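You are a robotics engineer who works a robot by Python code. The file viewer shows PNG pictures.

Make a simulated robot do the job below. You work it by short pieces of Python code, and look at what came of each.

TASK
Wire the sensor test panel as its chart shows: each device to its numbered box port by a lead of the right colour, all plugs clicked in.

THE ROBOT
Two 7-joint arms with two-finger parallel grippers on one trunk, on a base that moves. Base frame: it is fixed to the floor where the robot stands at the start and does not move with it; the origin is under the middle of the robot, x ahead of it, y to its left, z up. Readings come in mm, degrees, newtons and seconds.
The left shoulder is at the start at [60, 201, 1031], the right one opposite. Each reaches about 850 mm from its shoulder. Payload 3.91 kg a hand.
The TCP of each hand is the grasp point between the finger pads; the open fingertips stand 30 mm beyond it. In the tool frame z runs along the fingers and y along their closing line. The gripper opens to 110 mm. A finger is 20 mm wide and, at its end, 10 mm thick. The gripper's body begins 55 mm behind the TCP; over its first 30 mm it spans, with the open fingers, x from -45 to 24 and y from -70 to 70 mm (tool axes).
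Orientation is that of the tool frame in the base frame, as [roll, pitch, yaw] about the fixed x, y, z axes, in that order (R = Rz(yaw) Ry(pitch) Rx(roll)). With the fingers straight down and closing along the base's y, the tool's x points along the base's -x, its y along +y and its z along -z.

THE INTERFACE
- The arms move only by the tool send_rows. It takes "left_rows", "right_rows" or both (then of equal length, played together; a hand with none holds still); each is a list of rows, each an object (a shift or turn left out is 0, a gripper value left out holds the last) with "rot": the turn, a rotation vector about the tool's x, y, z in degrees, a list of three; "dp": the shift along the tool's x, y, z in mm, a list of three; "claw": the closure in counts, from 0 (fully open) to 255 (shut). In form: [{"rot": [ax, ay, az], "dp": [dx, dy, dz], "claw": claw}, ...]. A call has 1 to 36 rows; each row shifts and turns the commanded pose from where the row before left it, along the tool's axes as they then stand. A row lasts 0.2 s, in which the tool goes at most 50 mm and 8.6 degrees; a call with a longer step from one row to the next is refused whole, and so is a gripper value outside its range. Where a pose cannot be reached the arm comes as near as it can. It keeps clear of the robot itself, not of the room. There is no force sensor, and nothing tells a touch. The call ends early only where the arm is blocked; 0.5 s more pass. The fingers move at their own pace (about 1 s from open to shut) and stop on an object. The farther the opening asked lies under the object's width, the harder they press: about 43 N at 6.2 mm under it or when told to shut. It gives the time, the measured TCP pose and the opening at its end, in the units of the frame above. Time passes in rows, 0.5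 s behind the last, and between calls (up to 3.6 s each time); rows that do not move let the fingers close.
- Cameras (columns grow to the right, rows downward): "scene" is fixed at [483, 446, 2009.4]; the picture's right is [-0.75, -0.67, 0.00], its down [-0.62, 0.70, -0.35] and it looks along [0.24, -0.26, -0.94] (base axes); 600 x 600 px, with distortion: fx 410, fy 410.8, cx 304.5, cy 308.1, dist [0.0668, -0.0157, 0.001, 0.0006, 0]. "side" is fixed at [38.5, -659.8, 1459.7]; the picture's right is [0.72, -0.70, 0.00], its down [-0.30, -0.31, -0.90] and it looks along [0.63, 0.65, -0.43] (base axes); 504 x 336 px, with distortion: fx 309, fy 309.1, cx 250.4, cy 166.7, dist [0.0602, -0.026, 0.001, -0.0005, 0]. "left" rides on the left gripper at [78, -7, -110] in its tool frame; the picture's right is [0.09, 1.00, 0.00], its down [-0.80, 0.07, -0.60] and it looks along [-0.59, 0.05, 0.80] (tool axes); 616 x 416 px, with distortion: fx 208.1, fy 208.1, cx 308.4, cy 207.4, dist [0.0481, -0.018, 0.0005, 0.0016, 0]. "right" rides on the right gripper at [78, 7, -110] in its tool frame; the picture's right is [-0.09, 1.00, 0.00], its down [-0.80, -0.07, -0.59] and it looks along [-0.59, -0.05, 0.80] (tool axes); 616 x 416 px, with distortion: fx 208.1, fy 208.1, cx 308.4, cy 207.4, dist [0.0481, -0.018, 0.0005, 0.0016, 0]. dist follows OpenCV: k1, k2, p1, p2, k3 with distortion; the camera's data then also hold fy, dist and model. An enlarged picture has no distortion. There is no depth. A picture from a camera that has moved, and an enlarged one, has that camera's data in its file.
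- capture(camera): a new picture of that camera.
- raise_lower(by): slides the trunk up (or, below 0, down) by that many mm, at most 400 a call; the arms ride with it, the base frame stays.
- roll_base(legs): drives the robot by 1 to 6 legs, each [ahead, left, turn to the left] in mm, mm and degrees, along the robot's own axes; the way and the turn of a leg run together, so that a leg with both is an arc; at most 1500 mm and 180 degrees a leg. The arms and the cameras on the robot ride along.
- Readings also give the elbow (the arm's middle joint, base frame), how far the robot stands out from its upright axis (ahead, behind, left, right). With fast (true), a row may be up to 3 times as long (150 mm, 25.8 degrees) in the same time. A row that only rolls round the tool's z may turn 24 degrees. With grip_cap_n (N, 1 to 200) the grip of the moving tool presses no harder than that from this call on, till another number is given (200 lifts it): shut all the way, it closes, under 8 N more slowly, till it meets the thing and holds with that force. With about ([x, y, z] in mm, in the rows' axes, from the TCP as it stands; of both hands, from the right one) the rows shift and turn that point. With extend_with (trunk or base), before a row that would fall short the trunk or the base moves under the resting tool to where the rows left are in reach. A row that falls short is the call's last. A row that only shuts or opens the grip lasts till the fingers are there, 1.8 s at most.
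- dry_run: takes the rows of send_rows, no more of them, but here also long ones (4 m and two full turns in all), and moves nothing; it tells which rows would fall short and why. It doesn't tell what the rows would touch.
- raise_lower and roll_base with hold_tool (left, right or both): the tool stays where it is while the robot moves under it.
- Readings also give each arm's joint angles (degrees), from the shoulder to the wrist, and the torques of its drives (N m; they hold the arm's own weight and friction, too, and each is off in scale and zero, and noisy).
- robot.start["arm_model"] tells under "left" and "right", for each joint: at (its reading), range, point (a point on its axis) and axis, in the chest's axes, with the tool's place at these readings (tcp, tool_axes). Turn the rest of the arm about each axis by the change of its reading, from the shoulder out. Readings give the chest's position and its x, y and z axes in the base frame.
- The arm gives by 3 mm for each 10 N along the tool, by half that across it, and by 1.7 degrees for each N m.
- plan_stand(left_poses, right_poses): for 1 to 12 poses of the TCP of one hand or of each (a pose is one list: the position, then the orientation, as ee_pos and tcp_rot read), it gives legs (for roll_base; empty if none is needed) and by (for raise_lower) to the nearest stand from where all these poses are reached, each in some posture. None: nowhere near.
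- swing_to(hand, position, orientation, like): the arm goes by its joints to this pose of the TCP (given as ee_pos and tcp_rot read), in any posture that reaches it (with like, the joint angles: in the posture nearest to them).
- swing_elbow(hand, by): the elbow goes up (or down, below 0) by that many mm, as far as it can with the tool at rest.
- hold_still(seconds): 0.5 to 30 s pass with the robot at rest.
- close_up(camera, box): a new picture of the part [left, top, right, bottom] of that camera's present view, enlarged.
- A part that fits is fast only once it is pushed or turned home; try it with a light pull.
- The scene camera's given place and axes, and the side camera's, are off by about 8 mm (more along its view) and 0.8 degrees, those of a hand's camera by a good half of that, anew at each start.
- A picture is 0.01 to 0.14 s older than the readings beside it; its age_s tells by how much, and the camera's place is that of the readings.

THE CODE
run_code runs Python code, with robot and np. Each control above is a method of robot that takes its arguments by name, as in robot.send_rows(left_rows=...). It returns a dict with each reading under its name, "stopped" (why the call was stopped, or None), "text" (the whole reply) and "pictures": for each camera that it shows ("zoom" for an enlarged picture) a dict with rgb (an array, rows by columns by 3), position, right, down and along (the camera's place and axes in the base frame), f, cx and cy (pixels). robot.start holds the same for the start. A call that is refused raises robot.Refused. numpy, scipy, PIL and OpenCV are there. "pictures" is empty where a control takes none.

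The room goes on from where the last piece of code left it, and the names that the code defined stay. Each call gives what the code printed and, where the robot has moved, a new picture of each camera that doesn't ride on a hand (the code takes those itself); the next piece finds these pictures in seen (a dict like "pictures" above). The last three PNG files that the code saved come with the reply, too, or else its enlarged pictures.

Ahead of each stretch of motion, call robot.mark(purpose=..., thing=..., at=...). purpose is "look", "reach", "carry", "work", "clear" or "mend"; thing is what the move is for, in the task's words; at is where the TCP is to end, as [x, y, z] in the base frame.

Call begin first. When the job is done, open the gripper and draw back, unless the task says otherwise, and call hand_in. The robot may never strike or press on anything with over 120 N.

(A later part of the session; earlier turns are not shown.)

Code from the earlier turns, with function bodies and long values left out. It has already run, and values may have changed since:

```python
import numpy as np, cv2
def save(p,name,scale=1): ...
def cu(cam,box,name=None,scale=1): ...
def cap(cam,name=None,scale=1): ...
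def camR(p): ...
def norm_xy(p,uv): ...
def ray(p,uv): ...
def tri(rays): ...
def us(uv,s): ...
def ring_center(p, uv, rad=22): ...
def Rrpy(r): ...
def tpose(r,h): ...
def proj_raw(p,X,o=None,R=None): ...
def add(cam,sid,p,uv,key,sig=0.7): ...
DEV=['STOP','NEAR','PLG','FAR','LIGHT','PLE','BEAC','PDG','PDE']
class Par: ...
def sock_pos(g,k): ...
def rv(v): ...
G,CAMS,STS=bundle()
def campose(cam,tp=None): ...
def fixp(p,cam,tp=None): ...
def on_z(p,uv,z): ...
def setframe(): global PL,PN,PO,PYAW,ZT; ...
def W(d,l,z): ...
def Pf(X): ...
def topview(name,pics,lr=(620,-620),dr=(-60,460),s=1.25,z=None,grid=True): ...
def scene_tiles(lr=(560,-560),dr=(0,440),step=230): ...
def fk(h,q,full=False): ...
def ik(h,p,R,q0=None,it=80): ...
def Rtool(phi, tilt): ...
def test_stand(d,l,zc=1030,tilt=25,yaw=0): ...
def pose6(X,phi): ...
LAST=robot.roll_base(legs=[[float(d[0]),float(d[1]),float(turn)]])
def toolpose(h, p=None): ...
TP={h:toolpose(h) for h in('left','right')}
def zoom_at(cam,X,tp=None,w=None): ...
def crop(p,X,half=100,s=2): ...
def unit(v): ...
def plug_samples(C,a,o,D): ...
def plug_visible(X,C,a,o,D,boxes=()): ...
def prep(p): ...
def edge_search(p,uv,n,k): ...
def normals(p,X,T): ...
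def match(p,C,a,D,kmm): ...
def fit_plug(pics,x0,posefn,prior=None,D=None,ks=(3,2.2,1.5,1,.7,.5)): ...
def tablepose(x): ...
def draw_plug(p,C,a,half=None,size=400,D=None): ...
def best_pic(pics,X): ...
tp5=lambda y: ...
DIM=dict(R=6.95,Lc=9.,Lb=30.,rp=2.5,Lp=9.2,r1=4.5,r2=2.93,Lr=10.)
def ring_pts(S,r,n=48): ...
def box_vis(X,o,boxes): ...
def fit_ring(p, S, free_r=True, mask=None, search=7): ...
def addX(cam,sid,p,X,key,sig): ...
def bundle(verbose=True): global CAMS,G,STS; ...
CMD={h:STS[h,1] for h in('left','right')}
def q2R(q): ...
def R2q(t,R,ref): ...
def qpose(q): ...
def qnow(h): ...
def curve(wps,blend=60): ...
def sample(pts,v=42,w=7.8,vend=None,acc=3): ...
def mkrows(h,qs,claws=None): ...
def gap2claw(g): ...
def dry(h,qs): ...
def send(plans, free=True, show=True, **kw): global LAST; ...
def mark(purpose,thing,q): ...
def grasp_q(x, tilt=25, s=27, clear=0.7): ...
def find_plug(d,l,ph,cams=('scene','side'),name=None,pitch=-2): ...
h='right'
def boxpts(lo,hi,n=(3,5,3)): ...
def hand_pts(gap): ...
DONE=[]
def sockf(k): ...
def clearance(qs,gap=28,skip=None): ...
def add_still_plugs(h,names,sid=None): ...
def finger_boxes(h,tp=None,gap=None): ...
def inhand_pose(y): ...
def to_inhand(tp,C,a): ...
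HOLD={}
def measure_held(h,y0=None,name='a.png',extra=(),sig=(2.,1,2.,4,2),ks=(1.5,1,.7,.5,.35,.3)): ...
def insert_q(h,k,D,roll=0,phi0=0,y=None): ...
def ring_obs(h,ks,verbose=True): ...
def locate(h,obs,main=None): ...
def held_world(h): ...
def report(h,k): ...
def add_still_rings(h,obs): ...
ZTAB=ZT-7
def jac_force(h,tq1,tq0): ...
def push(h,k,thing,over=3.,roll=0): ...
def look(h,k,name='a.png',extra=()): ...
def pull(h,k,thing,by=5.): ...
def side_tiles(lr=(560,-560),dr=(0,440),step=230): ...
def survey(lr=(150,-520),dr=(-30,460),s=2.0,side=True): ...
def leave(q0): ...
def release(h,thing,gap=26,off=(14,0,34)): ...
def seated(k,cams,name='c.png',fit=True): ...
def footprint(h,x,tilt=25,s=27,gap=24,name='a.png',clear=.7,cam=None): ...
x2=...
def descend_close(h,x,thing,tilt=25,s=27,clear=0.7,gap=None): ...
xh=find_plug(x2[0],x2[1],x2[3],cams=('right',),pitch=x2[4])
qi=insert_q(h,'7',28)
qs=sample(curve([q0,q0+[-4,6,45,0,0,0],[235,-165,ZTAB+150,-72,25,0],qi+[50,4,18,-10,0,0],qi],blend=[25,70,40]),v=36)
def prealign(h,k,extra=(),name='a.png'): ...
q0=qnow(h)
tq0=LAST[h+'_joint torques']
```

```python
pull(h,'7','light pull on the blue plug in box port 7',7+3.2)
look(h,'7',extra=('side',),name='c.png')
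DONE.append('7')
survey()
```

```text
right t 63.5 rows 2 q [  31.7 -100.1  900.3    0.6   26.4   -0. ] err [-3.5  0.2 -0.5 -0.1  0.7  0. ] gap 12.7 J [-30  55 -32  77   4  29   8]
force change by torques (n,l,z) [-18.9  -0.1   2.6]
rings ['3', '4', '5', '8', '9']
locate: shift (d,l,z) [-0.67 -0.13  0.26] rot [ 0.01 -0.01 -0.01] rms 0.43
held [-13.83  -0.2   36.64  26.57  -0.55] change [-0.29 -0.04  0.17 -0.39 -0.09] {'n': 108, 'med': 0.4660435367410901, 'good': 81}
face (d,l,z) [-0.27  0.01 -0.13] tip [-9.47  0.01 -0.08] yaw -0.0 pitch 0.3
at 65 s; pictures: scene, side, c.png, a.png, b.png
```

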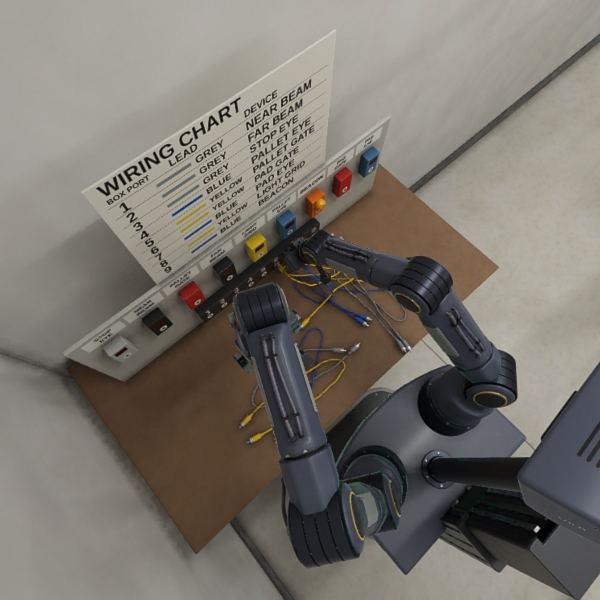

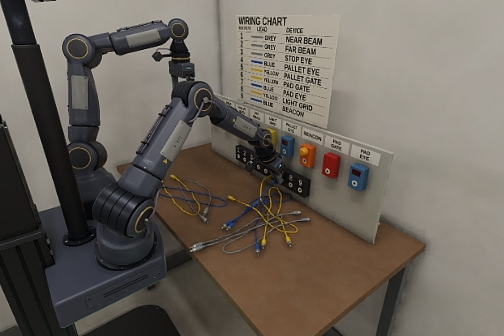

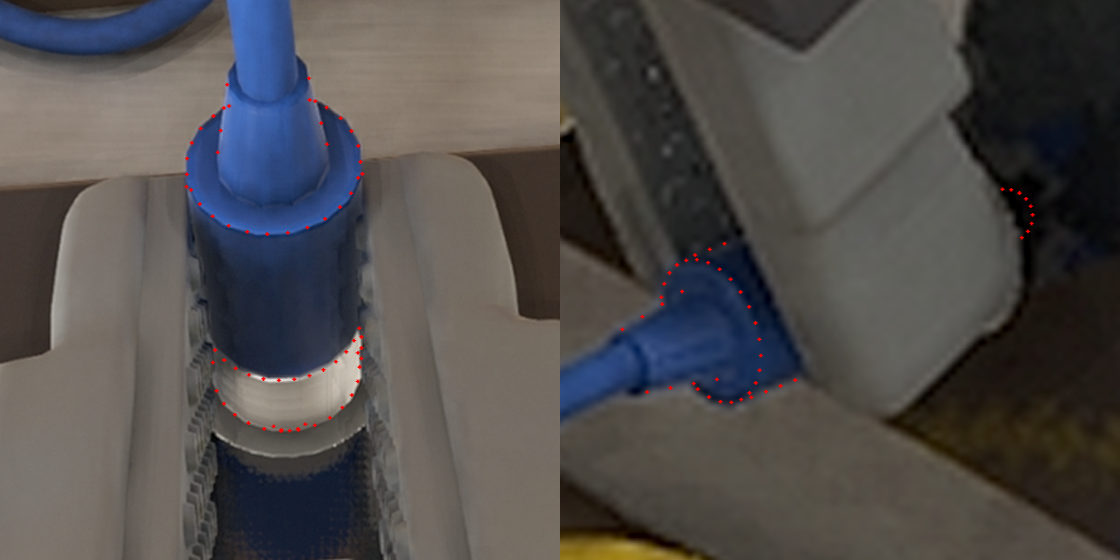

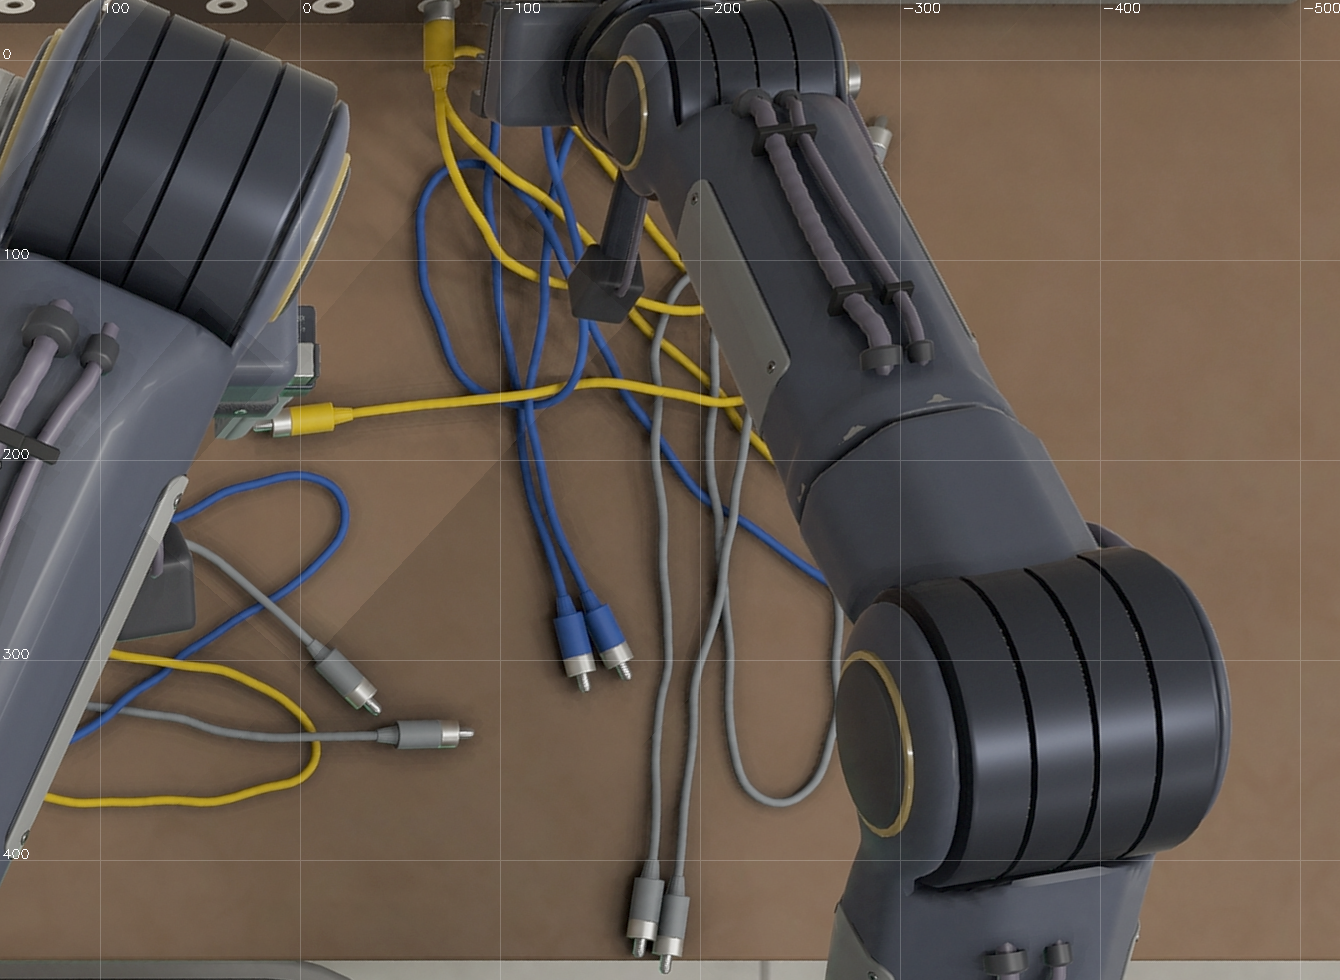

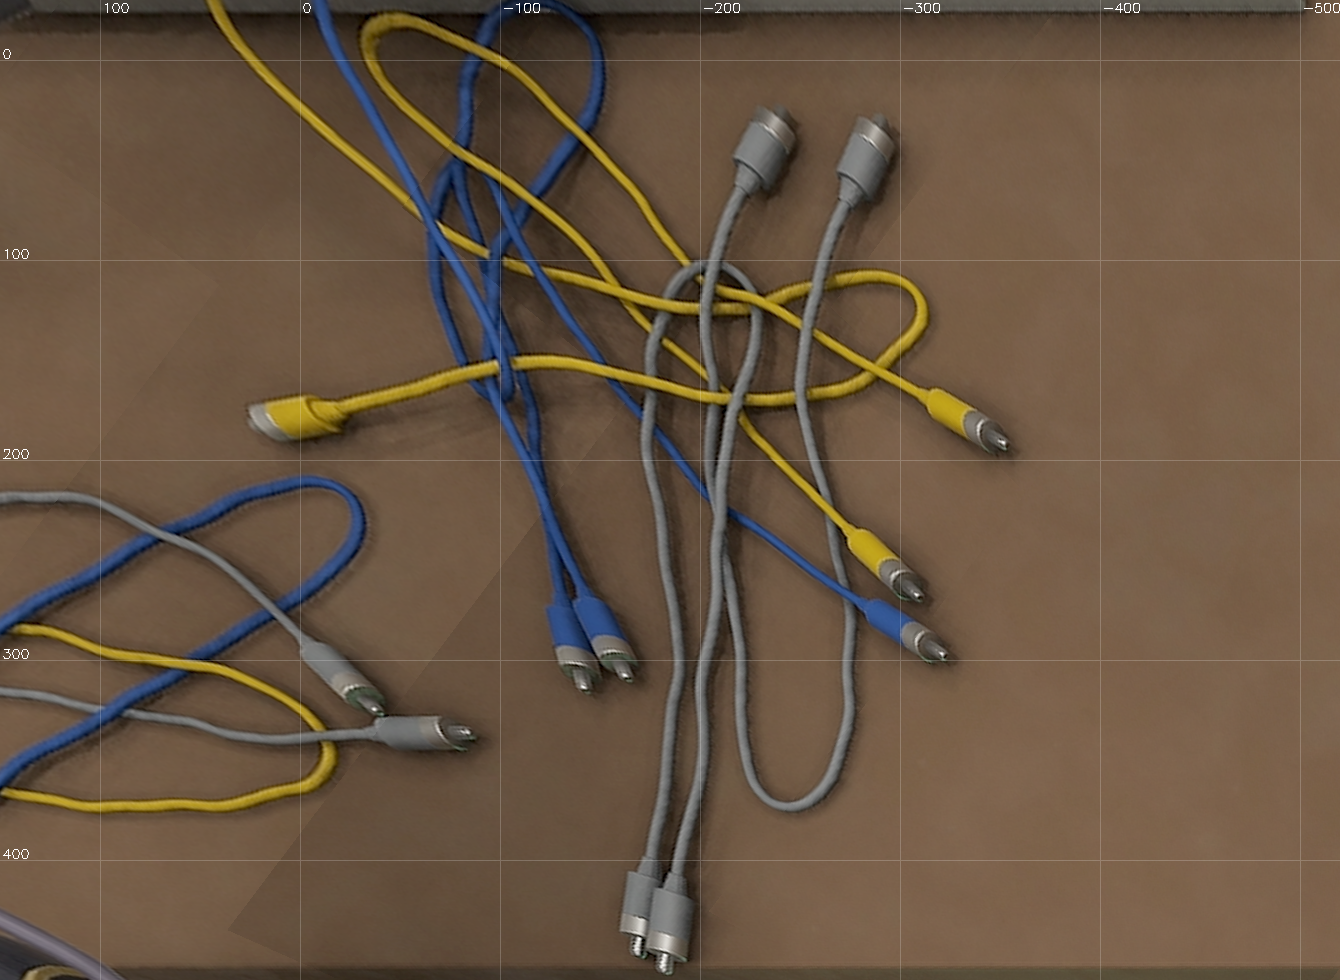

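```python
xp=find_plug(433,-186,172,cams=('scene','side'),name='a.png')
xo=find_plug(426,-172,172,cams=('scene','side'))
qg=grasp_q(xp,s=50);qg[3]-=360;qa=qg+[0,-8,45,0,0,0];q1=qnow(h)+[14,0,34,0,0,0]
qs=sample(curve([q1,q1+[90,-20,40,-28,-1,0],qa+[-30,0,55,22,0,0],qa],blend=[70,50]),acc=2)
print(len(qs),clearance(qs,24),dry(h,[q1]+list(qs)))
```

```text
plug [ 432.7 -185.1  805.9  171.8   -1.1] {'n': 220, 'med': 0.5464033853878916, 'good': 178}
plug [ 424.6 -172.3  806.   171.    -0.6] {'n': 199, 'med': 0.30311203636249107, 'good': 165}
26 {'fing-panel': (34.4, 0), 'fing-table': (45.3, 25), 'dome': (53.5, 0), 'plugs': (28.6, 0), 'body-panel': (42.9, 0), 'body-table': (116.0, 25)} every row is in reach
at 65 s; pictures: scene, side, a.png
```

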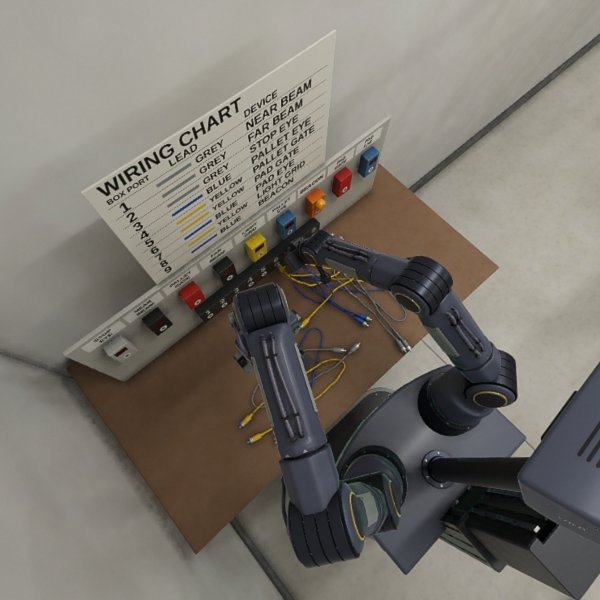

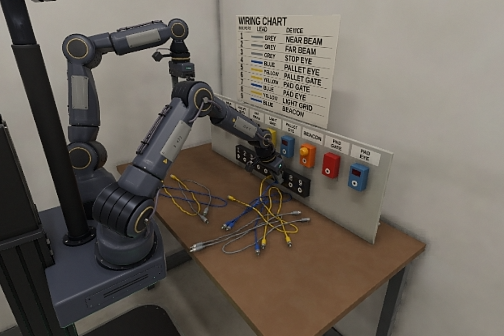

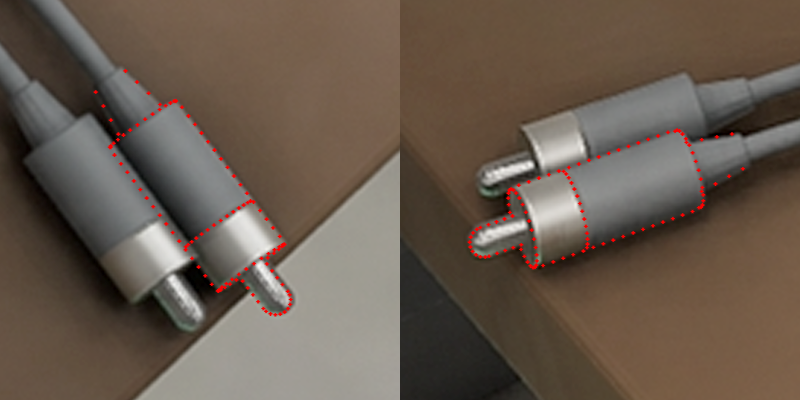

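```python
release(h,'blue plug in box port 7',gap=24,off=(11,0,34))
q1=qnow(h)
qs=sample(curve([q1,q1+[90,-20,40,-28,-1,0],qa+[-30,0,55,22,0,0],qa],blend=[70,50]),acc=2)
mark('reach','grey lead, first plug',qg)
send({h:(qs,None)})
cap('right','b.png',2)
xh=find_plug(xp[0],xp[1],xp[3],cams=('right',),pitch=xp[4])
xo=find_plug(xo[0],xo[1],xo[3],cams=('right',),pitch=xo[4])
seated('7',('scene','side'));seated('6',('scene','side'))
footprint(h,xh,s=50,gap=24)
```

```text
right t 67.0 rows 4 q [  42.7 -100.1  934.3    0.6   26.4   -0. ] err [-1.   0.3  0.  -0.1 -0.  -0.1] gap 24.6 J [-33  51 -34  79   3  33   8]
right t 73.1 rows 26 q [ 394.4 -198.7  875.6 -188.2   25.    -0. ] err [-0.8  0.5  0.2 -0.3  0.2  0.2] gap 24.6 J [-55  72 -86 122  46  76 136]
plug [ 434.1 -184.7  805.9  172.     0.1] {'n': 89, 'med': 0.40835728071513816, 'good': 68}
plug [ 424.4 -172.5  807.2  172.3   -0.5] {'n': 79, 'med': 0.35321745076376004, 'good': 62}
seated 7 [ 0.26 -0.07  0.01  0.37  0.1 ] {'n': 94, 'med': 0.2533873190329801, 'good': 88}
seated 7 [ 0.25 -0.07 -0.11  0.44  0.15] {'n': 103, 'med': 0.16597370174614973, 'good': 89}
seated 6 [ 0.08 -0.02  0.    0.87  1.55] {'n': 93, 'med': 0.2768157647740548, 'good': 89}
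seated 6 [-0.07 -0.07 -0.21  0.24  0.55] {'n': 103, 'med': 0.23770257508915638, 'good': 88}
at 78 s; pictures: scene, side, b.png, c.png, a.png
```

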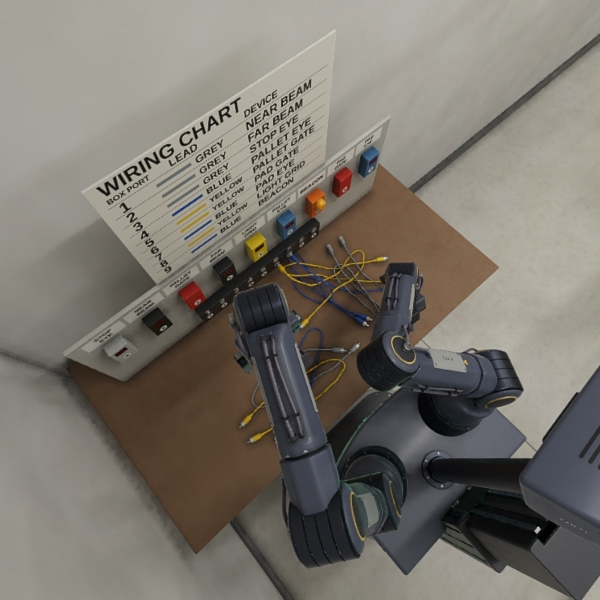

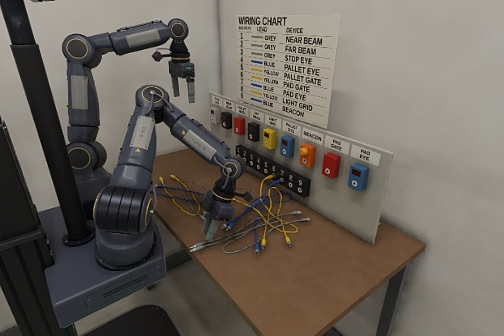

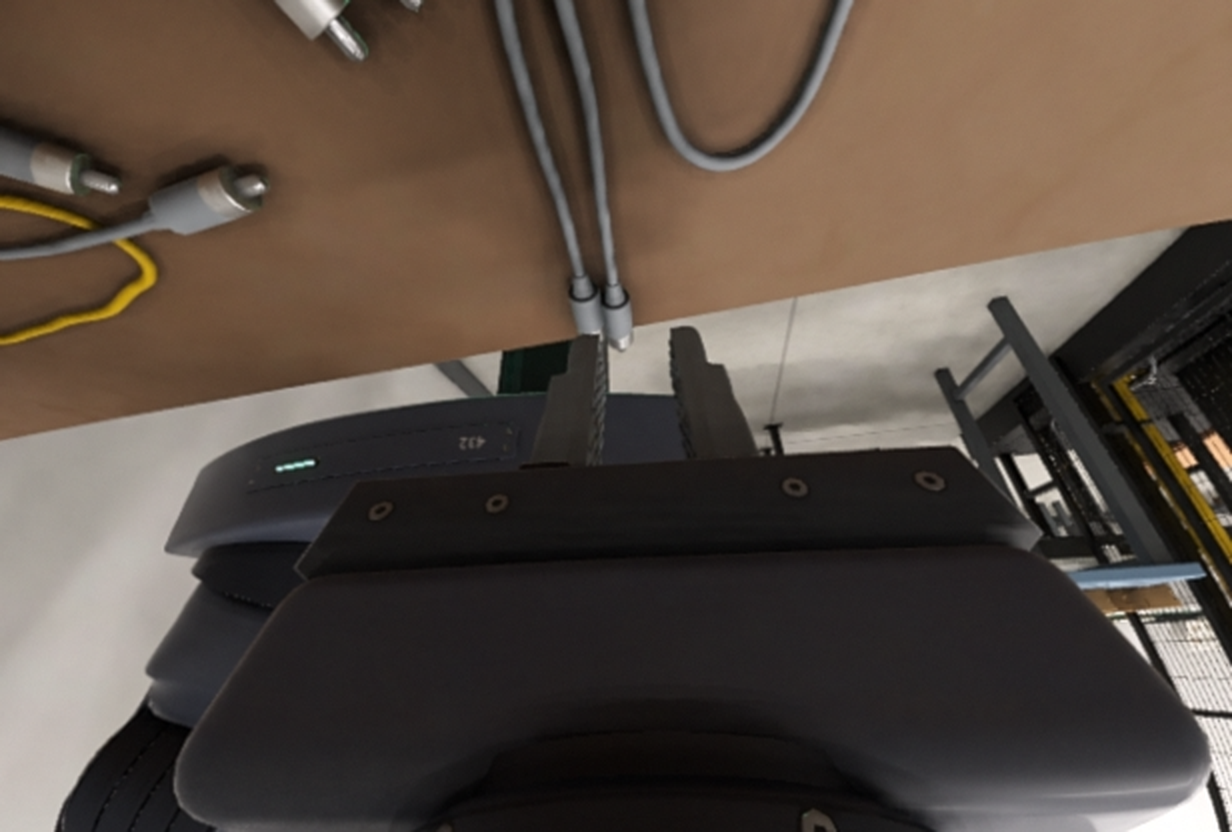

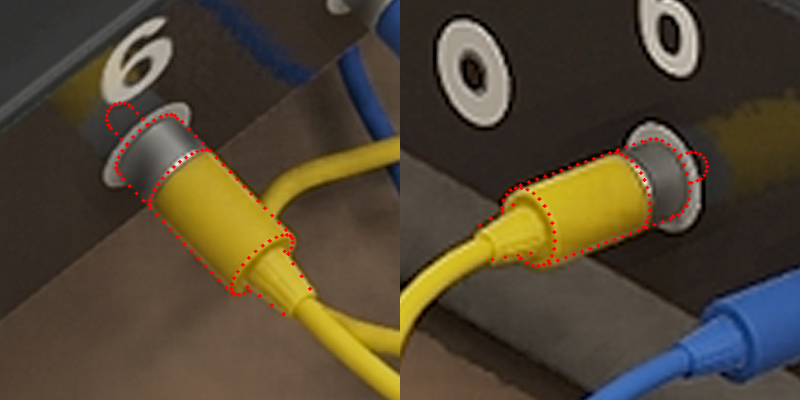

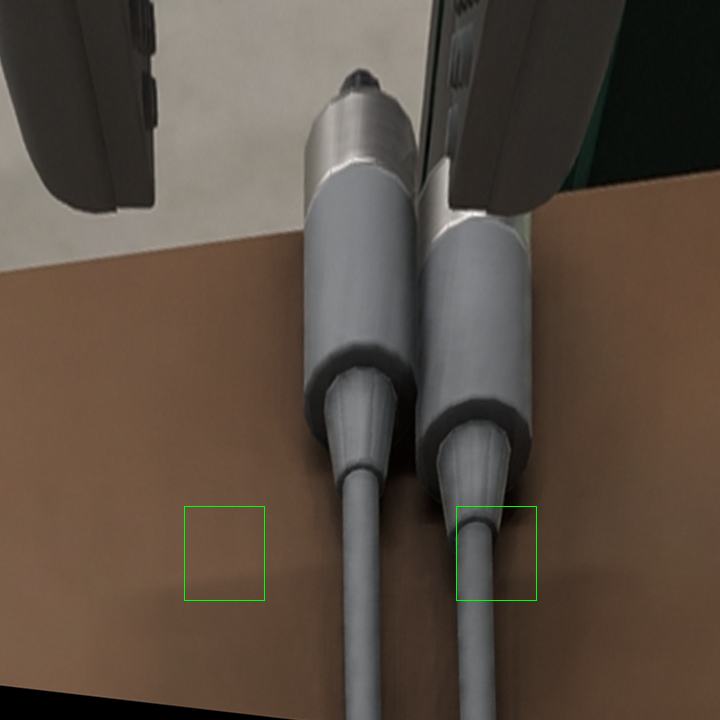

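```python
def side_off(q,left):  # shift toward the plug's own left
    a=np.radians(q[3]);return q+np.array([np.sin(a)*left,np.cos(a)*left,0,0,0,0])
xh=find_plug(xh[0],xh[1],xh[3],cams=('right',),pitch=xh[4])
CMD[h]=TP[h];q0=qnow(h);qb=grasp_q(xh,s=63,clear=0.8);qb[3]-=360;qd=side_off(qb,9.9);print(q0,qb,qd)
qs=list(sample(curve([q0,qd+[0,0,22,0,0,0],qd],blend=8),v=20,acc=2,vend=3));n=len(qs)
qs+=[qd,side_off(qb,6),side_off(qb,2),qb];cl=[None]*(n+1)+[gap2claw(48),None,None]
mark('reach','grey lead, first plug (ease its neighbour aside)',grasp_q(xh))
send({h:(qs,cl)},free=False)
cap('right','b.png',2)
xh=find_plug(xh[0],xh[1],xh[3],cams=('right',),pitch=xh[4],name='c.png')
footprint(h,xh,s=27,gap=24)
```

```text
plug [ 434.2 -184.8  805.7  172.     0.1] {'n': 91, 'med': 0.4461358303334627, 'good': 67}
[ 393.92 -198.35  875.74 -188.38   25.09    0.13] [ 383.06 -192.02  830.72 -188.02   25.      0.  ] [ 384.44 -201.83  830.72 -188.02   25.      0.  ]
right t 80.1 rows 8 q [ 383.1 -192.   830.7 -188.    25.     0. ] err [-0.2 -1.7  0.5  0.3  0.2 -0.1] gap 47.8 J [-51  76 -78 120  52  71 135]
plug [ 434.1 -186.7  805.9  174.    -0.1] {'n': 84, 'med': 0.27789732065693895, 'good': 74}
at 83 s; pictures: scene, side, b.png, c.png, a.png
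```

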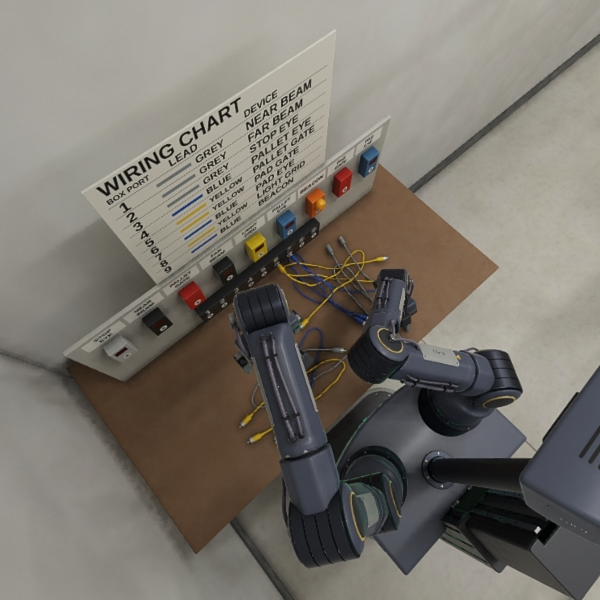

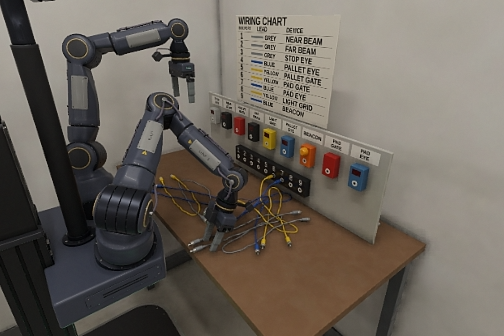

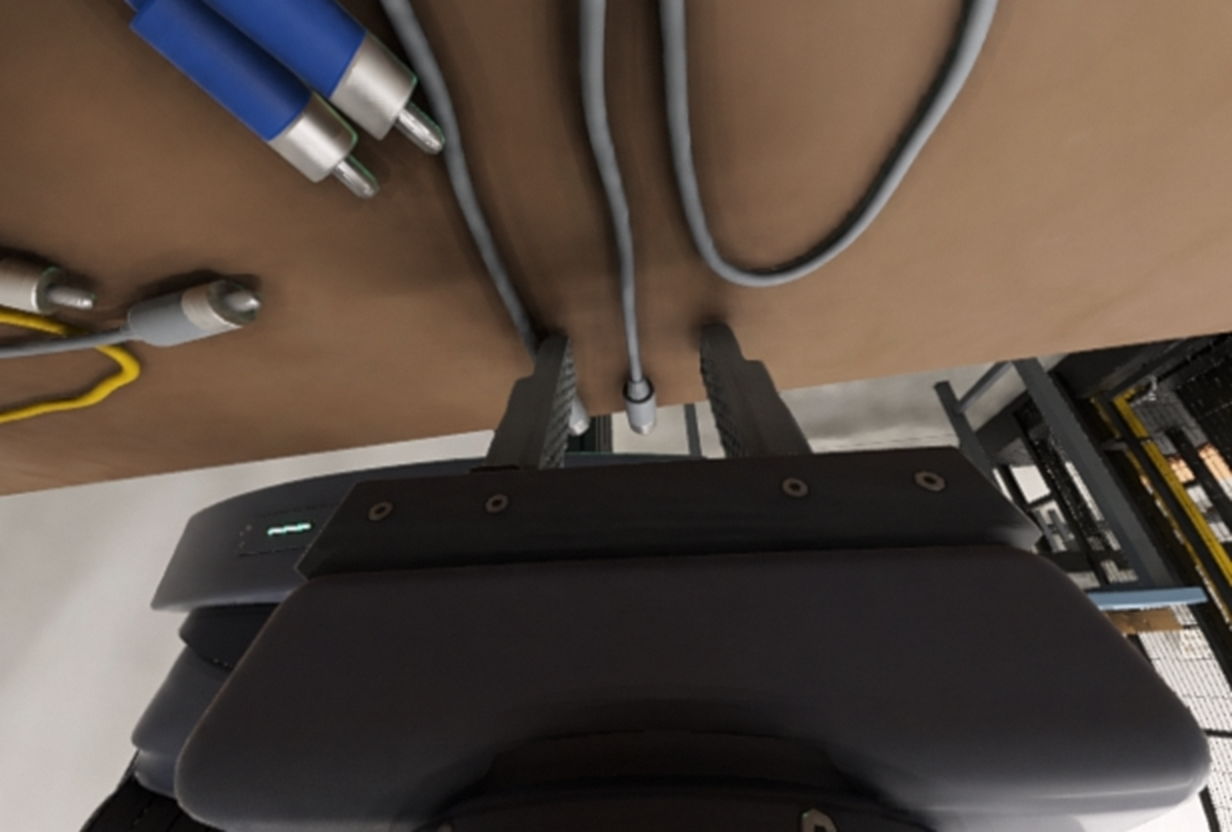

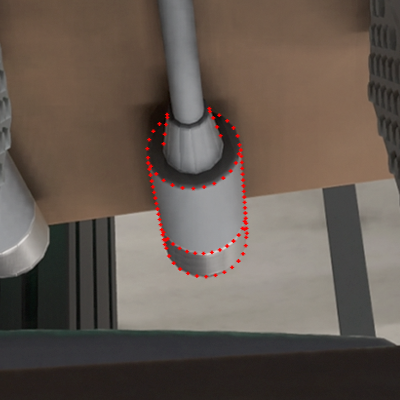

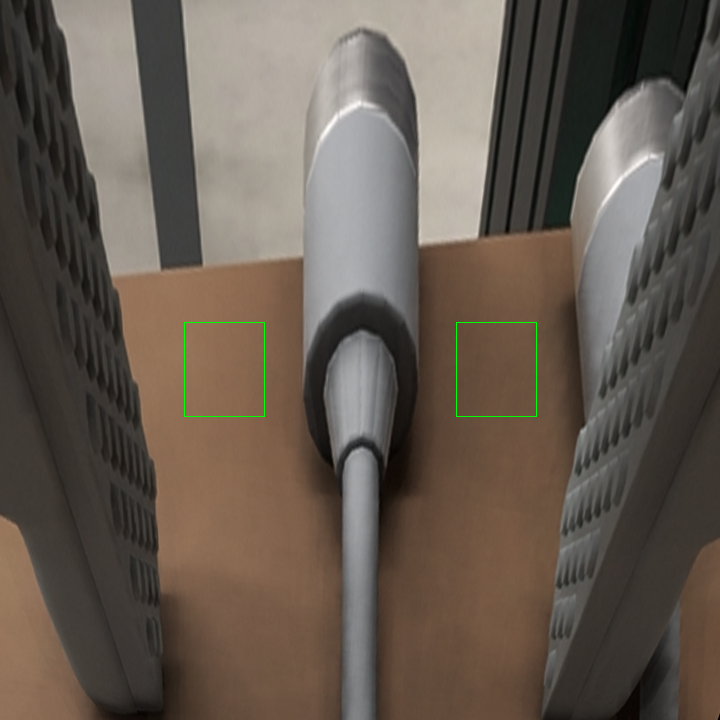

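```python
xh=find_plug(xh[0],xh[1],xh[3],cams=('right',),pitch=xh[4])
CMD[h]=TP[h];q0=qnow(h);qg=grasp_q(xh,s=28,clear=0.5);qg[3]-=360;print(q0,qg)
qs=[q0]+list(sample(curve([q0,qg]),v=16,acc=2,vend=2));cl=[gap2claw(23)]+[None]*(len(qs)-1)
mark('reach','grey lead, first plug',qg)
send({h:(qs+[qg],cl+[255])},free=False)
y=to_inhand(qpose(qg),*tablepose(xh));y[1]=0;y[4]=0;HOLD[h]=y;print(y)
measure_held(h,ks=(2.5,1.5,1,.7,.5,.35,.3))
qi=insert_q(h,'2',28);q0=qnow(h);print(qi)
qs=sample(curve([q0,q0+[-10,4,55,4,0,0],[330,-70,ZTAB+190,-125,22,0],[205,45,ZTAB+170,-55,25,0],qi+[52,-12,16,-8,0,0],qi],blend=[30,80,80,40]),v=36)
print(len(qs),clearance(qs,14),dry(h,qs))
ql=qnow('left');qw=np.array([370,400,ZTAB+260,55,15,0.]);qsl=sample(curve([ql,qw]),v=25,w=5);print(ql,len(qsl),dry('left',qsl))
```

```text
plug [ 434.  -186.8  806.   173.9   -0.1] {'n': 87, 'med': 0.2679172042079159, 'good': 75}
[ 382.94 -193.22  831.05 -187.83   25.11   -0.04] [ 417.4  -188.61  830.42 -186.12   25.      0.  ]
right t 89.5 rows 6 q [ 417.4 -188.6  830.4 -186.1   25.     0. ] err [-0.2  2.3  0.5 -0.3 -0.3 -0. ] gap 12.1 J [-55  75 -79 127  53  68 132]
[-18.36   0.    35.57  25.1    0.  ]
held [-18.42   0.04  35.01  25.55  -0.16] change [-0.07  0.04 -0.56  0.45 -0.16] {'n': 60, 'med': 0.31966458316582785, 'good': 48}
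[ 59.72 149.87 897.54   0.16  25.55   0.  ]
27 {'fing-panel': (37.7, 26), 'fing-table': (11.9, 0), 'dome': (221.4, 4), 'plugs': (144.7, 26), 'body-panel': (45.3, 26), 'body-table': (82.6, 0)} right hand would fall short: row 14, 15, 16, 17, 18, 19 (row 14: the arm would meet the other arm; short by 3.0 mm and 1.0 degrees; another posture of the arm reaches the last pose; with extend_with the robot looks for a place from which the rows are in reach)
[ 265.17  169.35 1214.24    0.08   -0.11    0.01] 14 every row is in reach
at 91 s; pictures: scene, side, a.png
```

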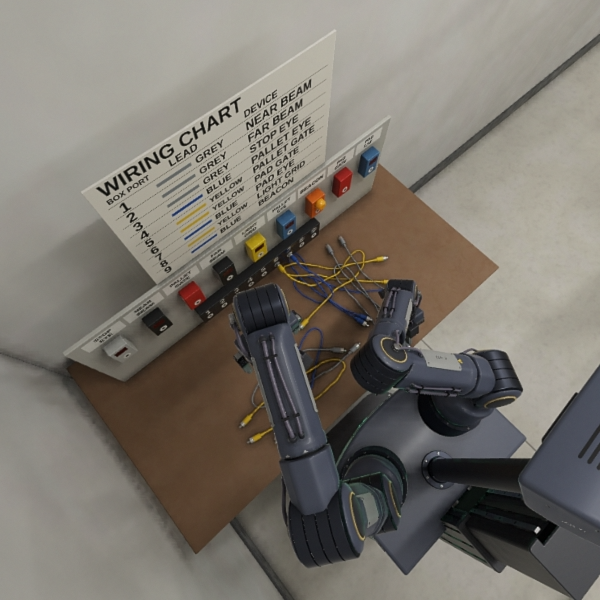

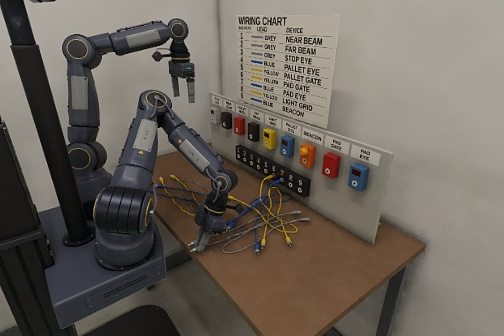

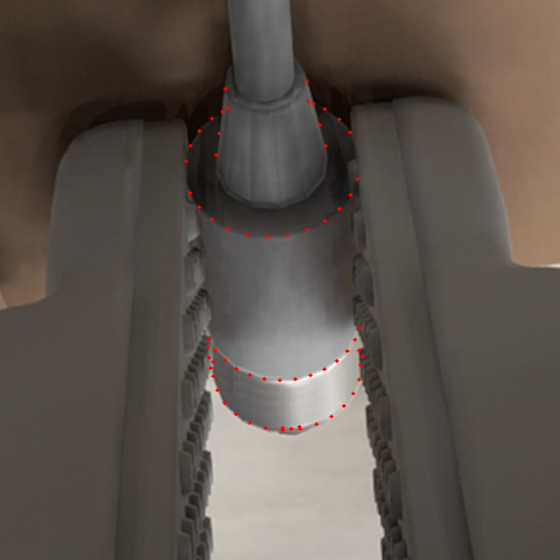

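```python
def dry2(plans):
    n=max(len(v) for v in plans.values())
    return robot.dry_run(**{h+'_rows':mkrows(h,(list(v)+[v[-1]]*(n-len(v)))[:36]) for h,v in plans.items()})['text']
print(dry2({'right':qs,'left':qsl}))
print(dry2({'right':list(qs)+[insert_q(h,'2',d) for d in(10,-8)],'left':qsl}))
```

```text
every row is in reach
every row is in reach
at 91 s; pictures: scene, side
```

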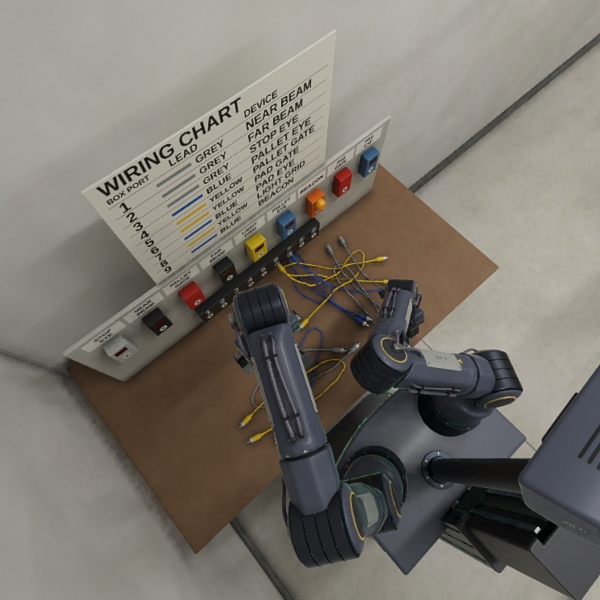

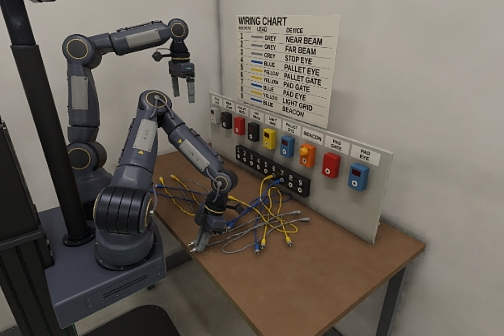

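```python
mark('carry','grey lead to box port 2',qi)
send({h:(qs,None),'left':(qsl,[gap2claw(26)]+[None]*(len(qsl)-1))})
cap(h,'b.png',2)
obs=prealign(h,'2')
y,im=measure_held(h,extra=('side',));report(h,'2')
```

```text
right t 97.9 rows 27 q [ 59.7 149.9 897.5   0.2  25.6   0. ] err [ 1.5  0.6 -0.4 -0.2  0.5  0. ] gap 12.2 J [-52  77 -40  53  10  47  32]
left t 97.9 rows 27 q [ 370.   400.  1058.9   55.    15.     0. ] err [ 0.8  0.2  0.   0.   0.  -0.2] gap 25.6 J [ -7 -14 -16 116 -37  67  55]
rings [('1', np.float64(9.49), 27), ('2', np.float64(9.47), 37), ('3', np.float64(9.48), 27), ('4', np.float64(9.48), 48), ('5', np.float64(9.48), 48)]
locate: shift (d,l,z) [0.8 0.6 0.1] rot [-0.04  0.01 -0.05] rms 0.47
held [-19.02   0.09  35.26  24.28   0.03] change [-0.6   0.05  0.25 -1.27  0.18] {'n': 61, 'med': 0.3796500206221252, 'good': 46}
face (d,l,z) [28.9   0.88  0.09] tip [19.7   0.89  0.34] yaw 0.0 pitch 1.6
held [-19.66   0.02  36.29  24.06   0.  ] change [-0.64 -0.07  1.03 -0.23 -0.02] {'n': 99, 'med': 0.3632559626347664, 'good': 86}
face (d,l,z) [27.88  0.82 -0.56] tip [18.68  0.82 -0.28] yaw 0.0 pitch 1.8
at 98 s; pictures: scene, side, b.png, a.png
```

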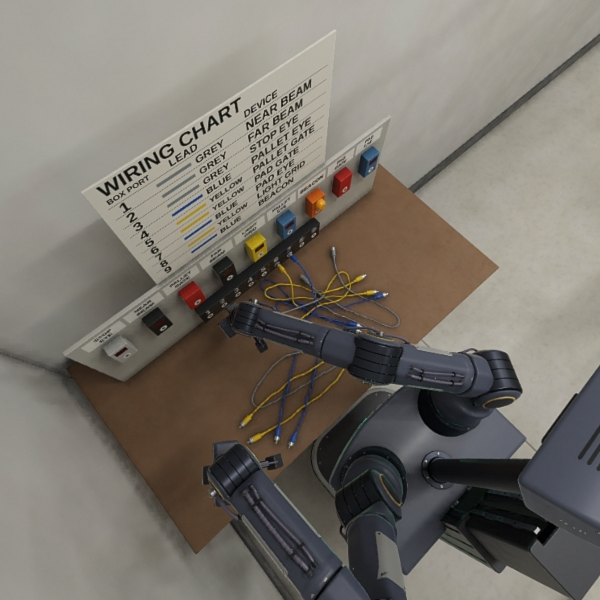

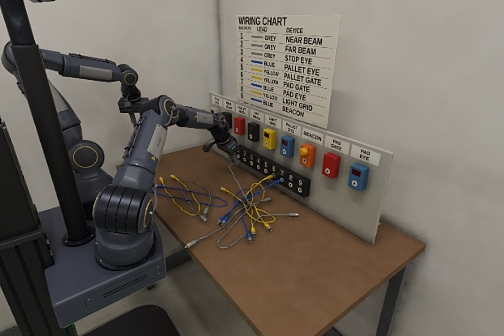

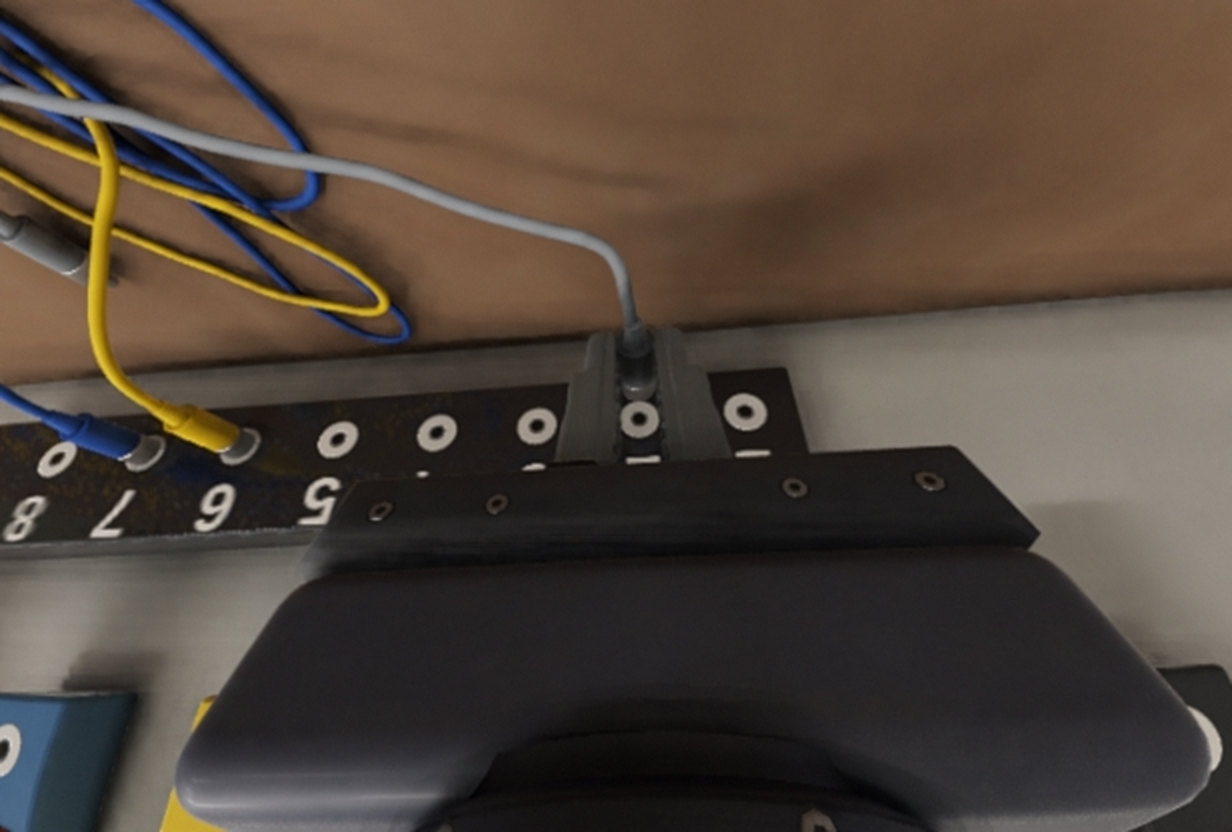

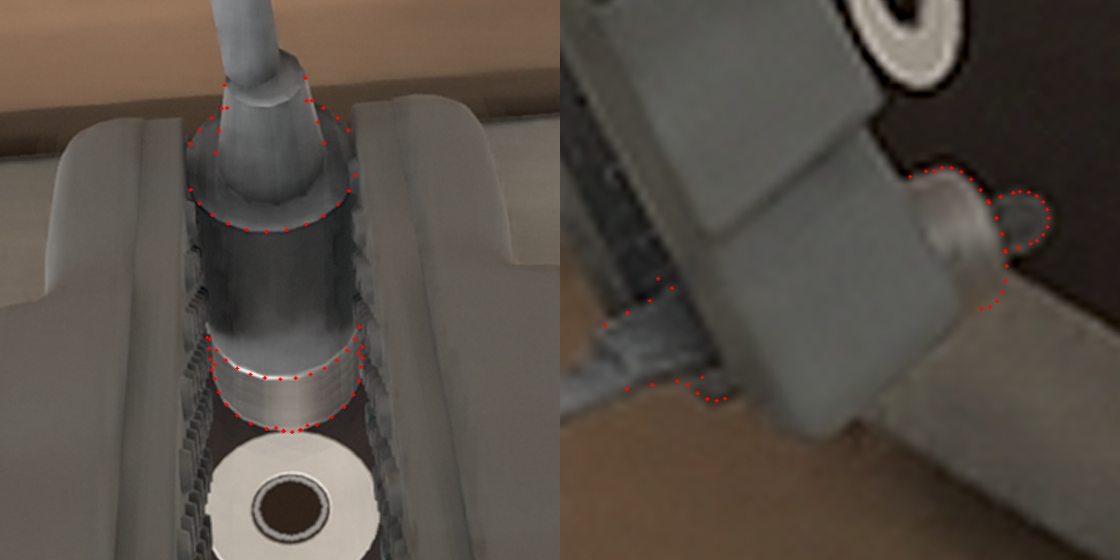

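```python
def push(h,k,thing,over=6.,roll=0):
    CMD[h]=TP[h];q0=qnow(h);D0=(sock_pos(G,k)-held_world(h)[0])@PN
    Ds=[d for d in(20,14,9.5,5.5,1.5) if d<D0-3]+[-over*.45,-over]
    qs=[insert_q(h,k,d,roll,q0[3]) for d in Ds]
    mark('work',thing,qs[-1]);tq0=LAST[h+'_joint torques']
    ok=send({h:(qs,None)},free=False);print('force by torques (n,l,z)',jac_force(h,LAST[h+'_joint torques'],tq0));return ok
def plug_in(h,k,what,extra=('side',),over=6.,roll=0):
    push(h,k,what,over,roll)
    f=look(h,k,extra=extra,name='c.png')
    if abs(f[0])>1.6 or np.abs(f[1:]).max()>1.3: print('NOT HOME');return False
    pull(h,k,'light pull: '+what,over+3)
    f2=look(h,k,extra=extra,name='c.png')
    ok=f2[0]-f[0]<1.0 and f2[0]<1.6
    print('HOLDS' if ok else 'CAME OUT')
    if ok and k not in DONE: DONE.append(k)
    return ok
plug_in(h,'2','grey plug into box port 2')
survey((300,-400))
```

```text
right t 99.6 rows 7 q [ 26.7 150.  899.   -0.   24.1   0. ] err [ 5.2  0.3  0.6 -0.2 -0.8 -0. ] gap 12.2 J [-45  82 -39  38  11  57  31]
force by torques (n,l,z) [10.4 -1.   4.1]
rings ['1', '3', '4', '5']
locate: shift (d,l,z) [ 1.87 -0.1   0.01] rot [-0.03  0.02 -0.08] rms 0.18
held [-19.65  -0.07  36.8   24.52  -0.17] change [ 0.01 -0.1   0.51  0.46 -0.18] {'n': 95, 'med': 0.5407226804094311, 'good': 65}
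face (d,l,z) [-0.42 -0.15 -0.38] tip [-9.62 -0.21 -0.55] yaw -0.4 pitch -1.0
right t 103.6 rows 2 q [ 35.7 150.  899.   -0.   24.1   0. ] err [-4.  -0.2  0.1 -0.1  0.4  0.3] gap 12.2 J [-46  80 -39  41  10  54  31]
force change by torques (n,l,z) [-19.2   0.5   0.9]
rings ['1', '3', '4', '5']
locate: shift (d,l,z) [-0.33 -0.02 -0.25] rot [ 0.05 -0.01 -0.  ] rms 0.35
held [-19.8    0.06  36.78  24.29  -0.02] change [-0.15  0.13 -0.02 -0.23  0.15] {'n': 94, 'med': 0.5232291181104669, 'good': 61}
face (d,l,z) [-0.6  -0.05 -0.42] tip [-9.8  -0.05 -0.42] yaw -0.0 pitch 0.0
HOLDS
at 120 s; pictures: scene, side, c.png, a.png, b.png
```

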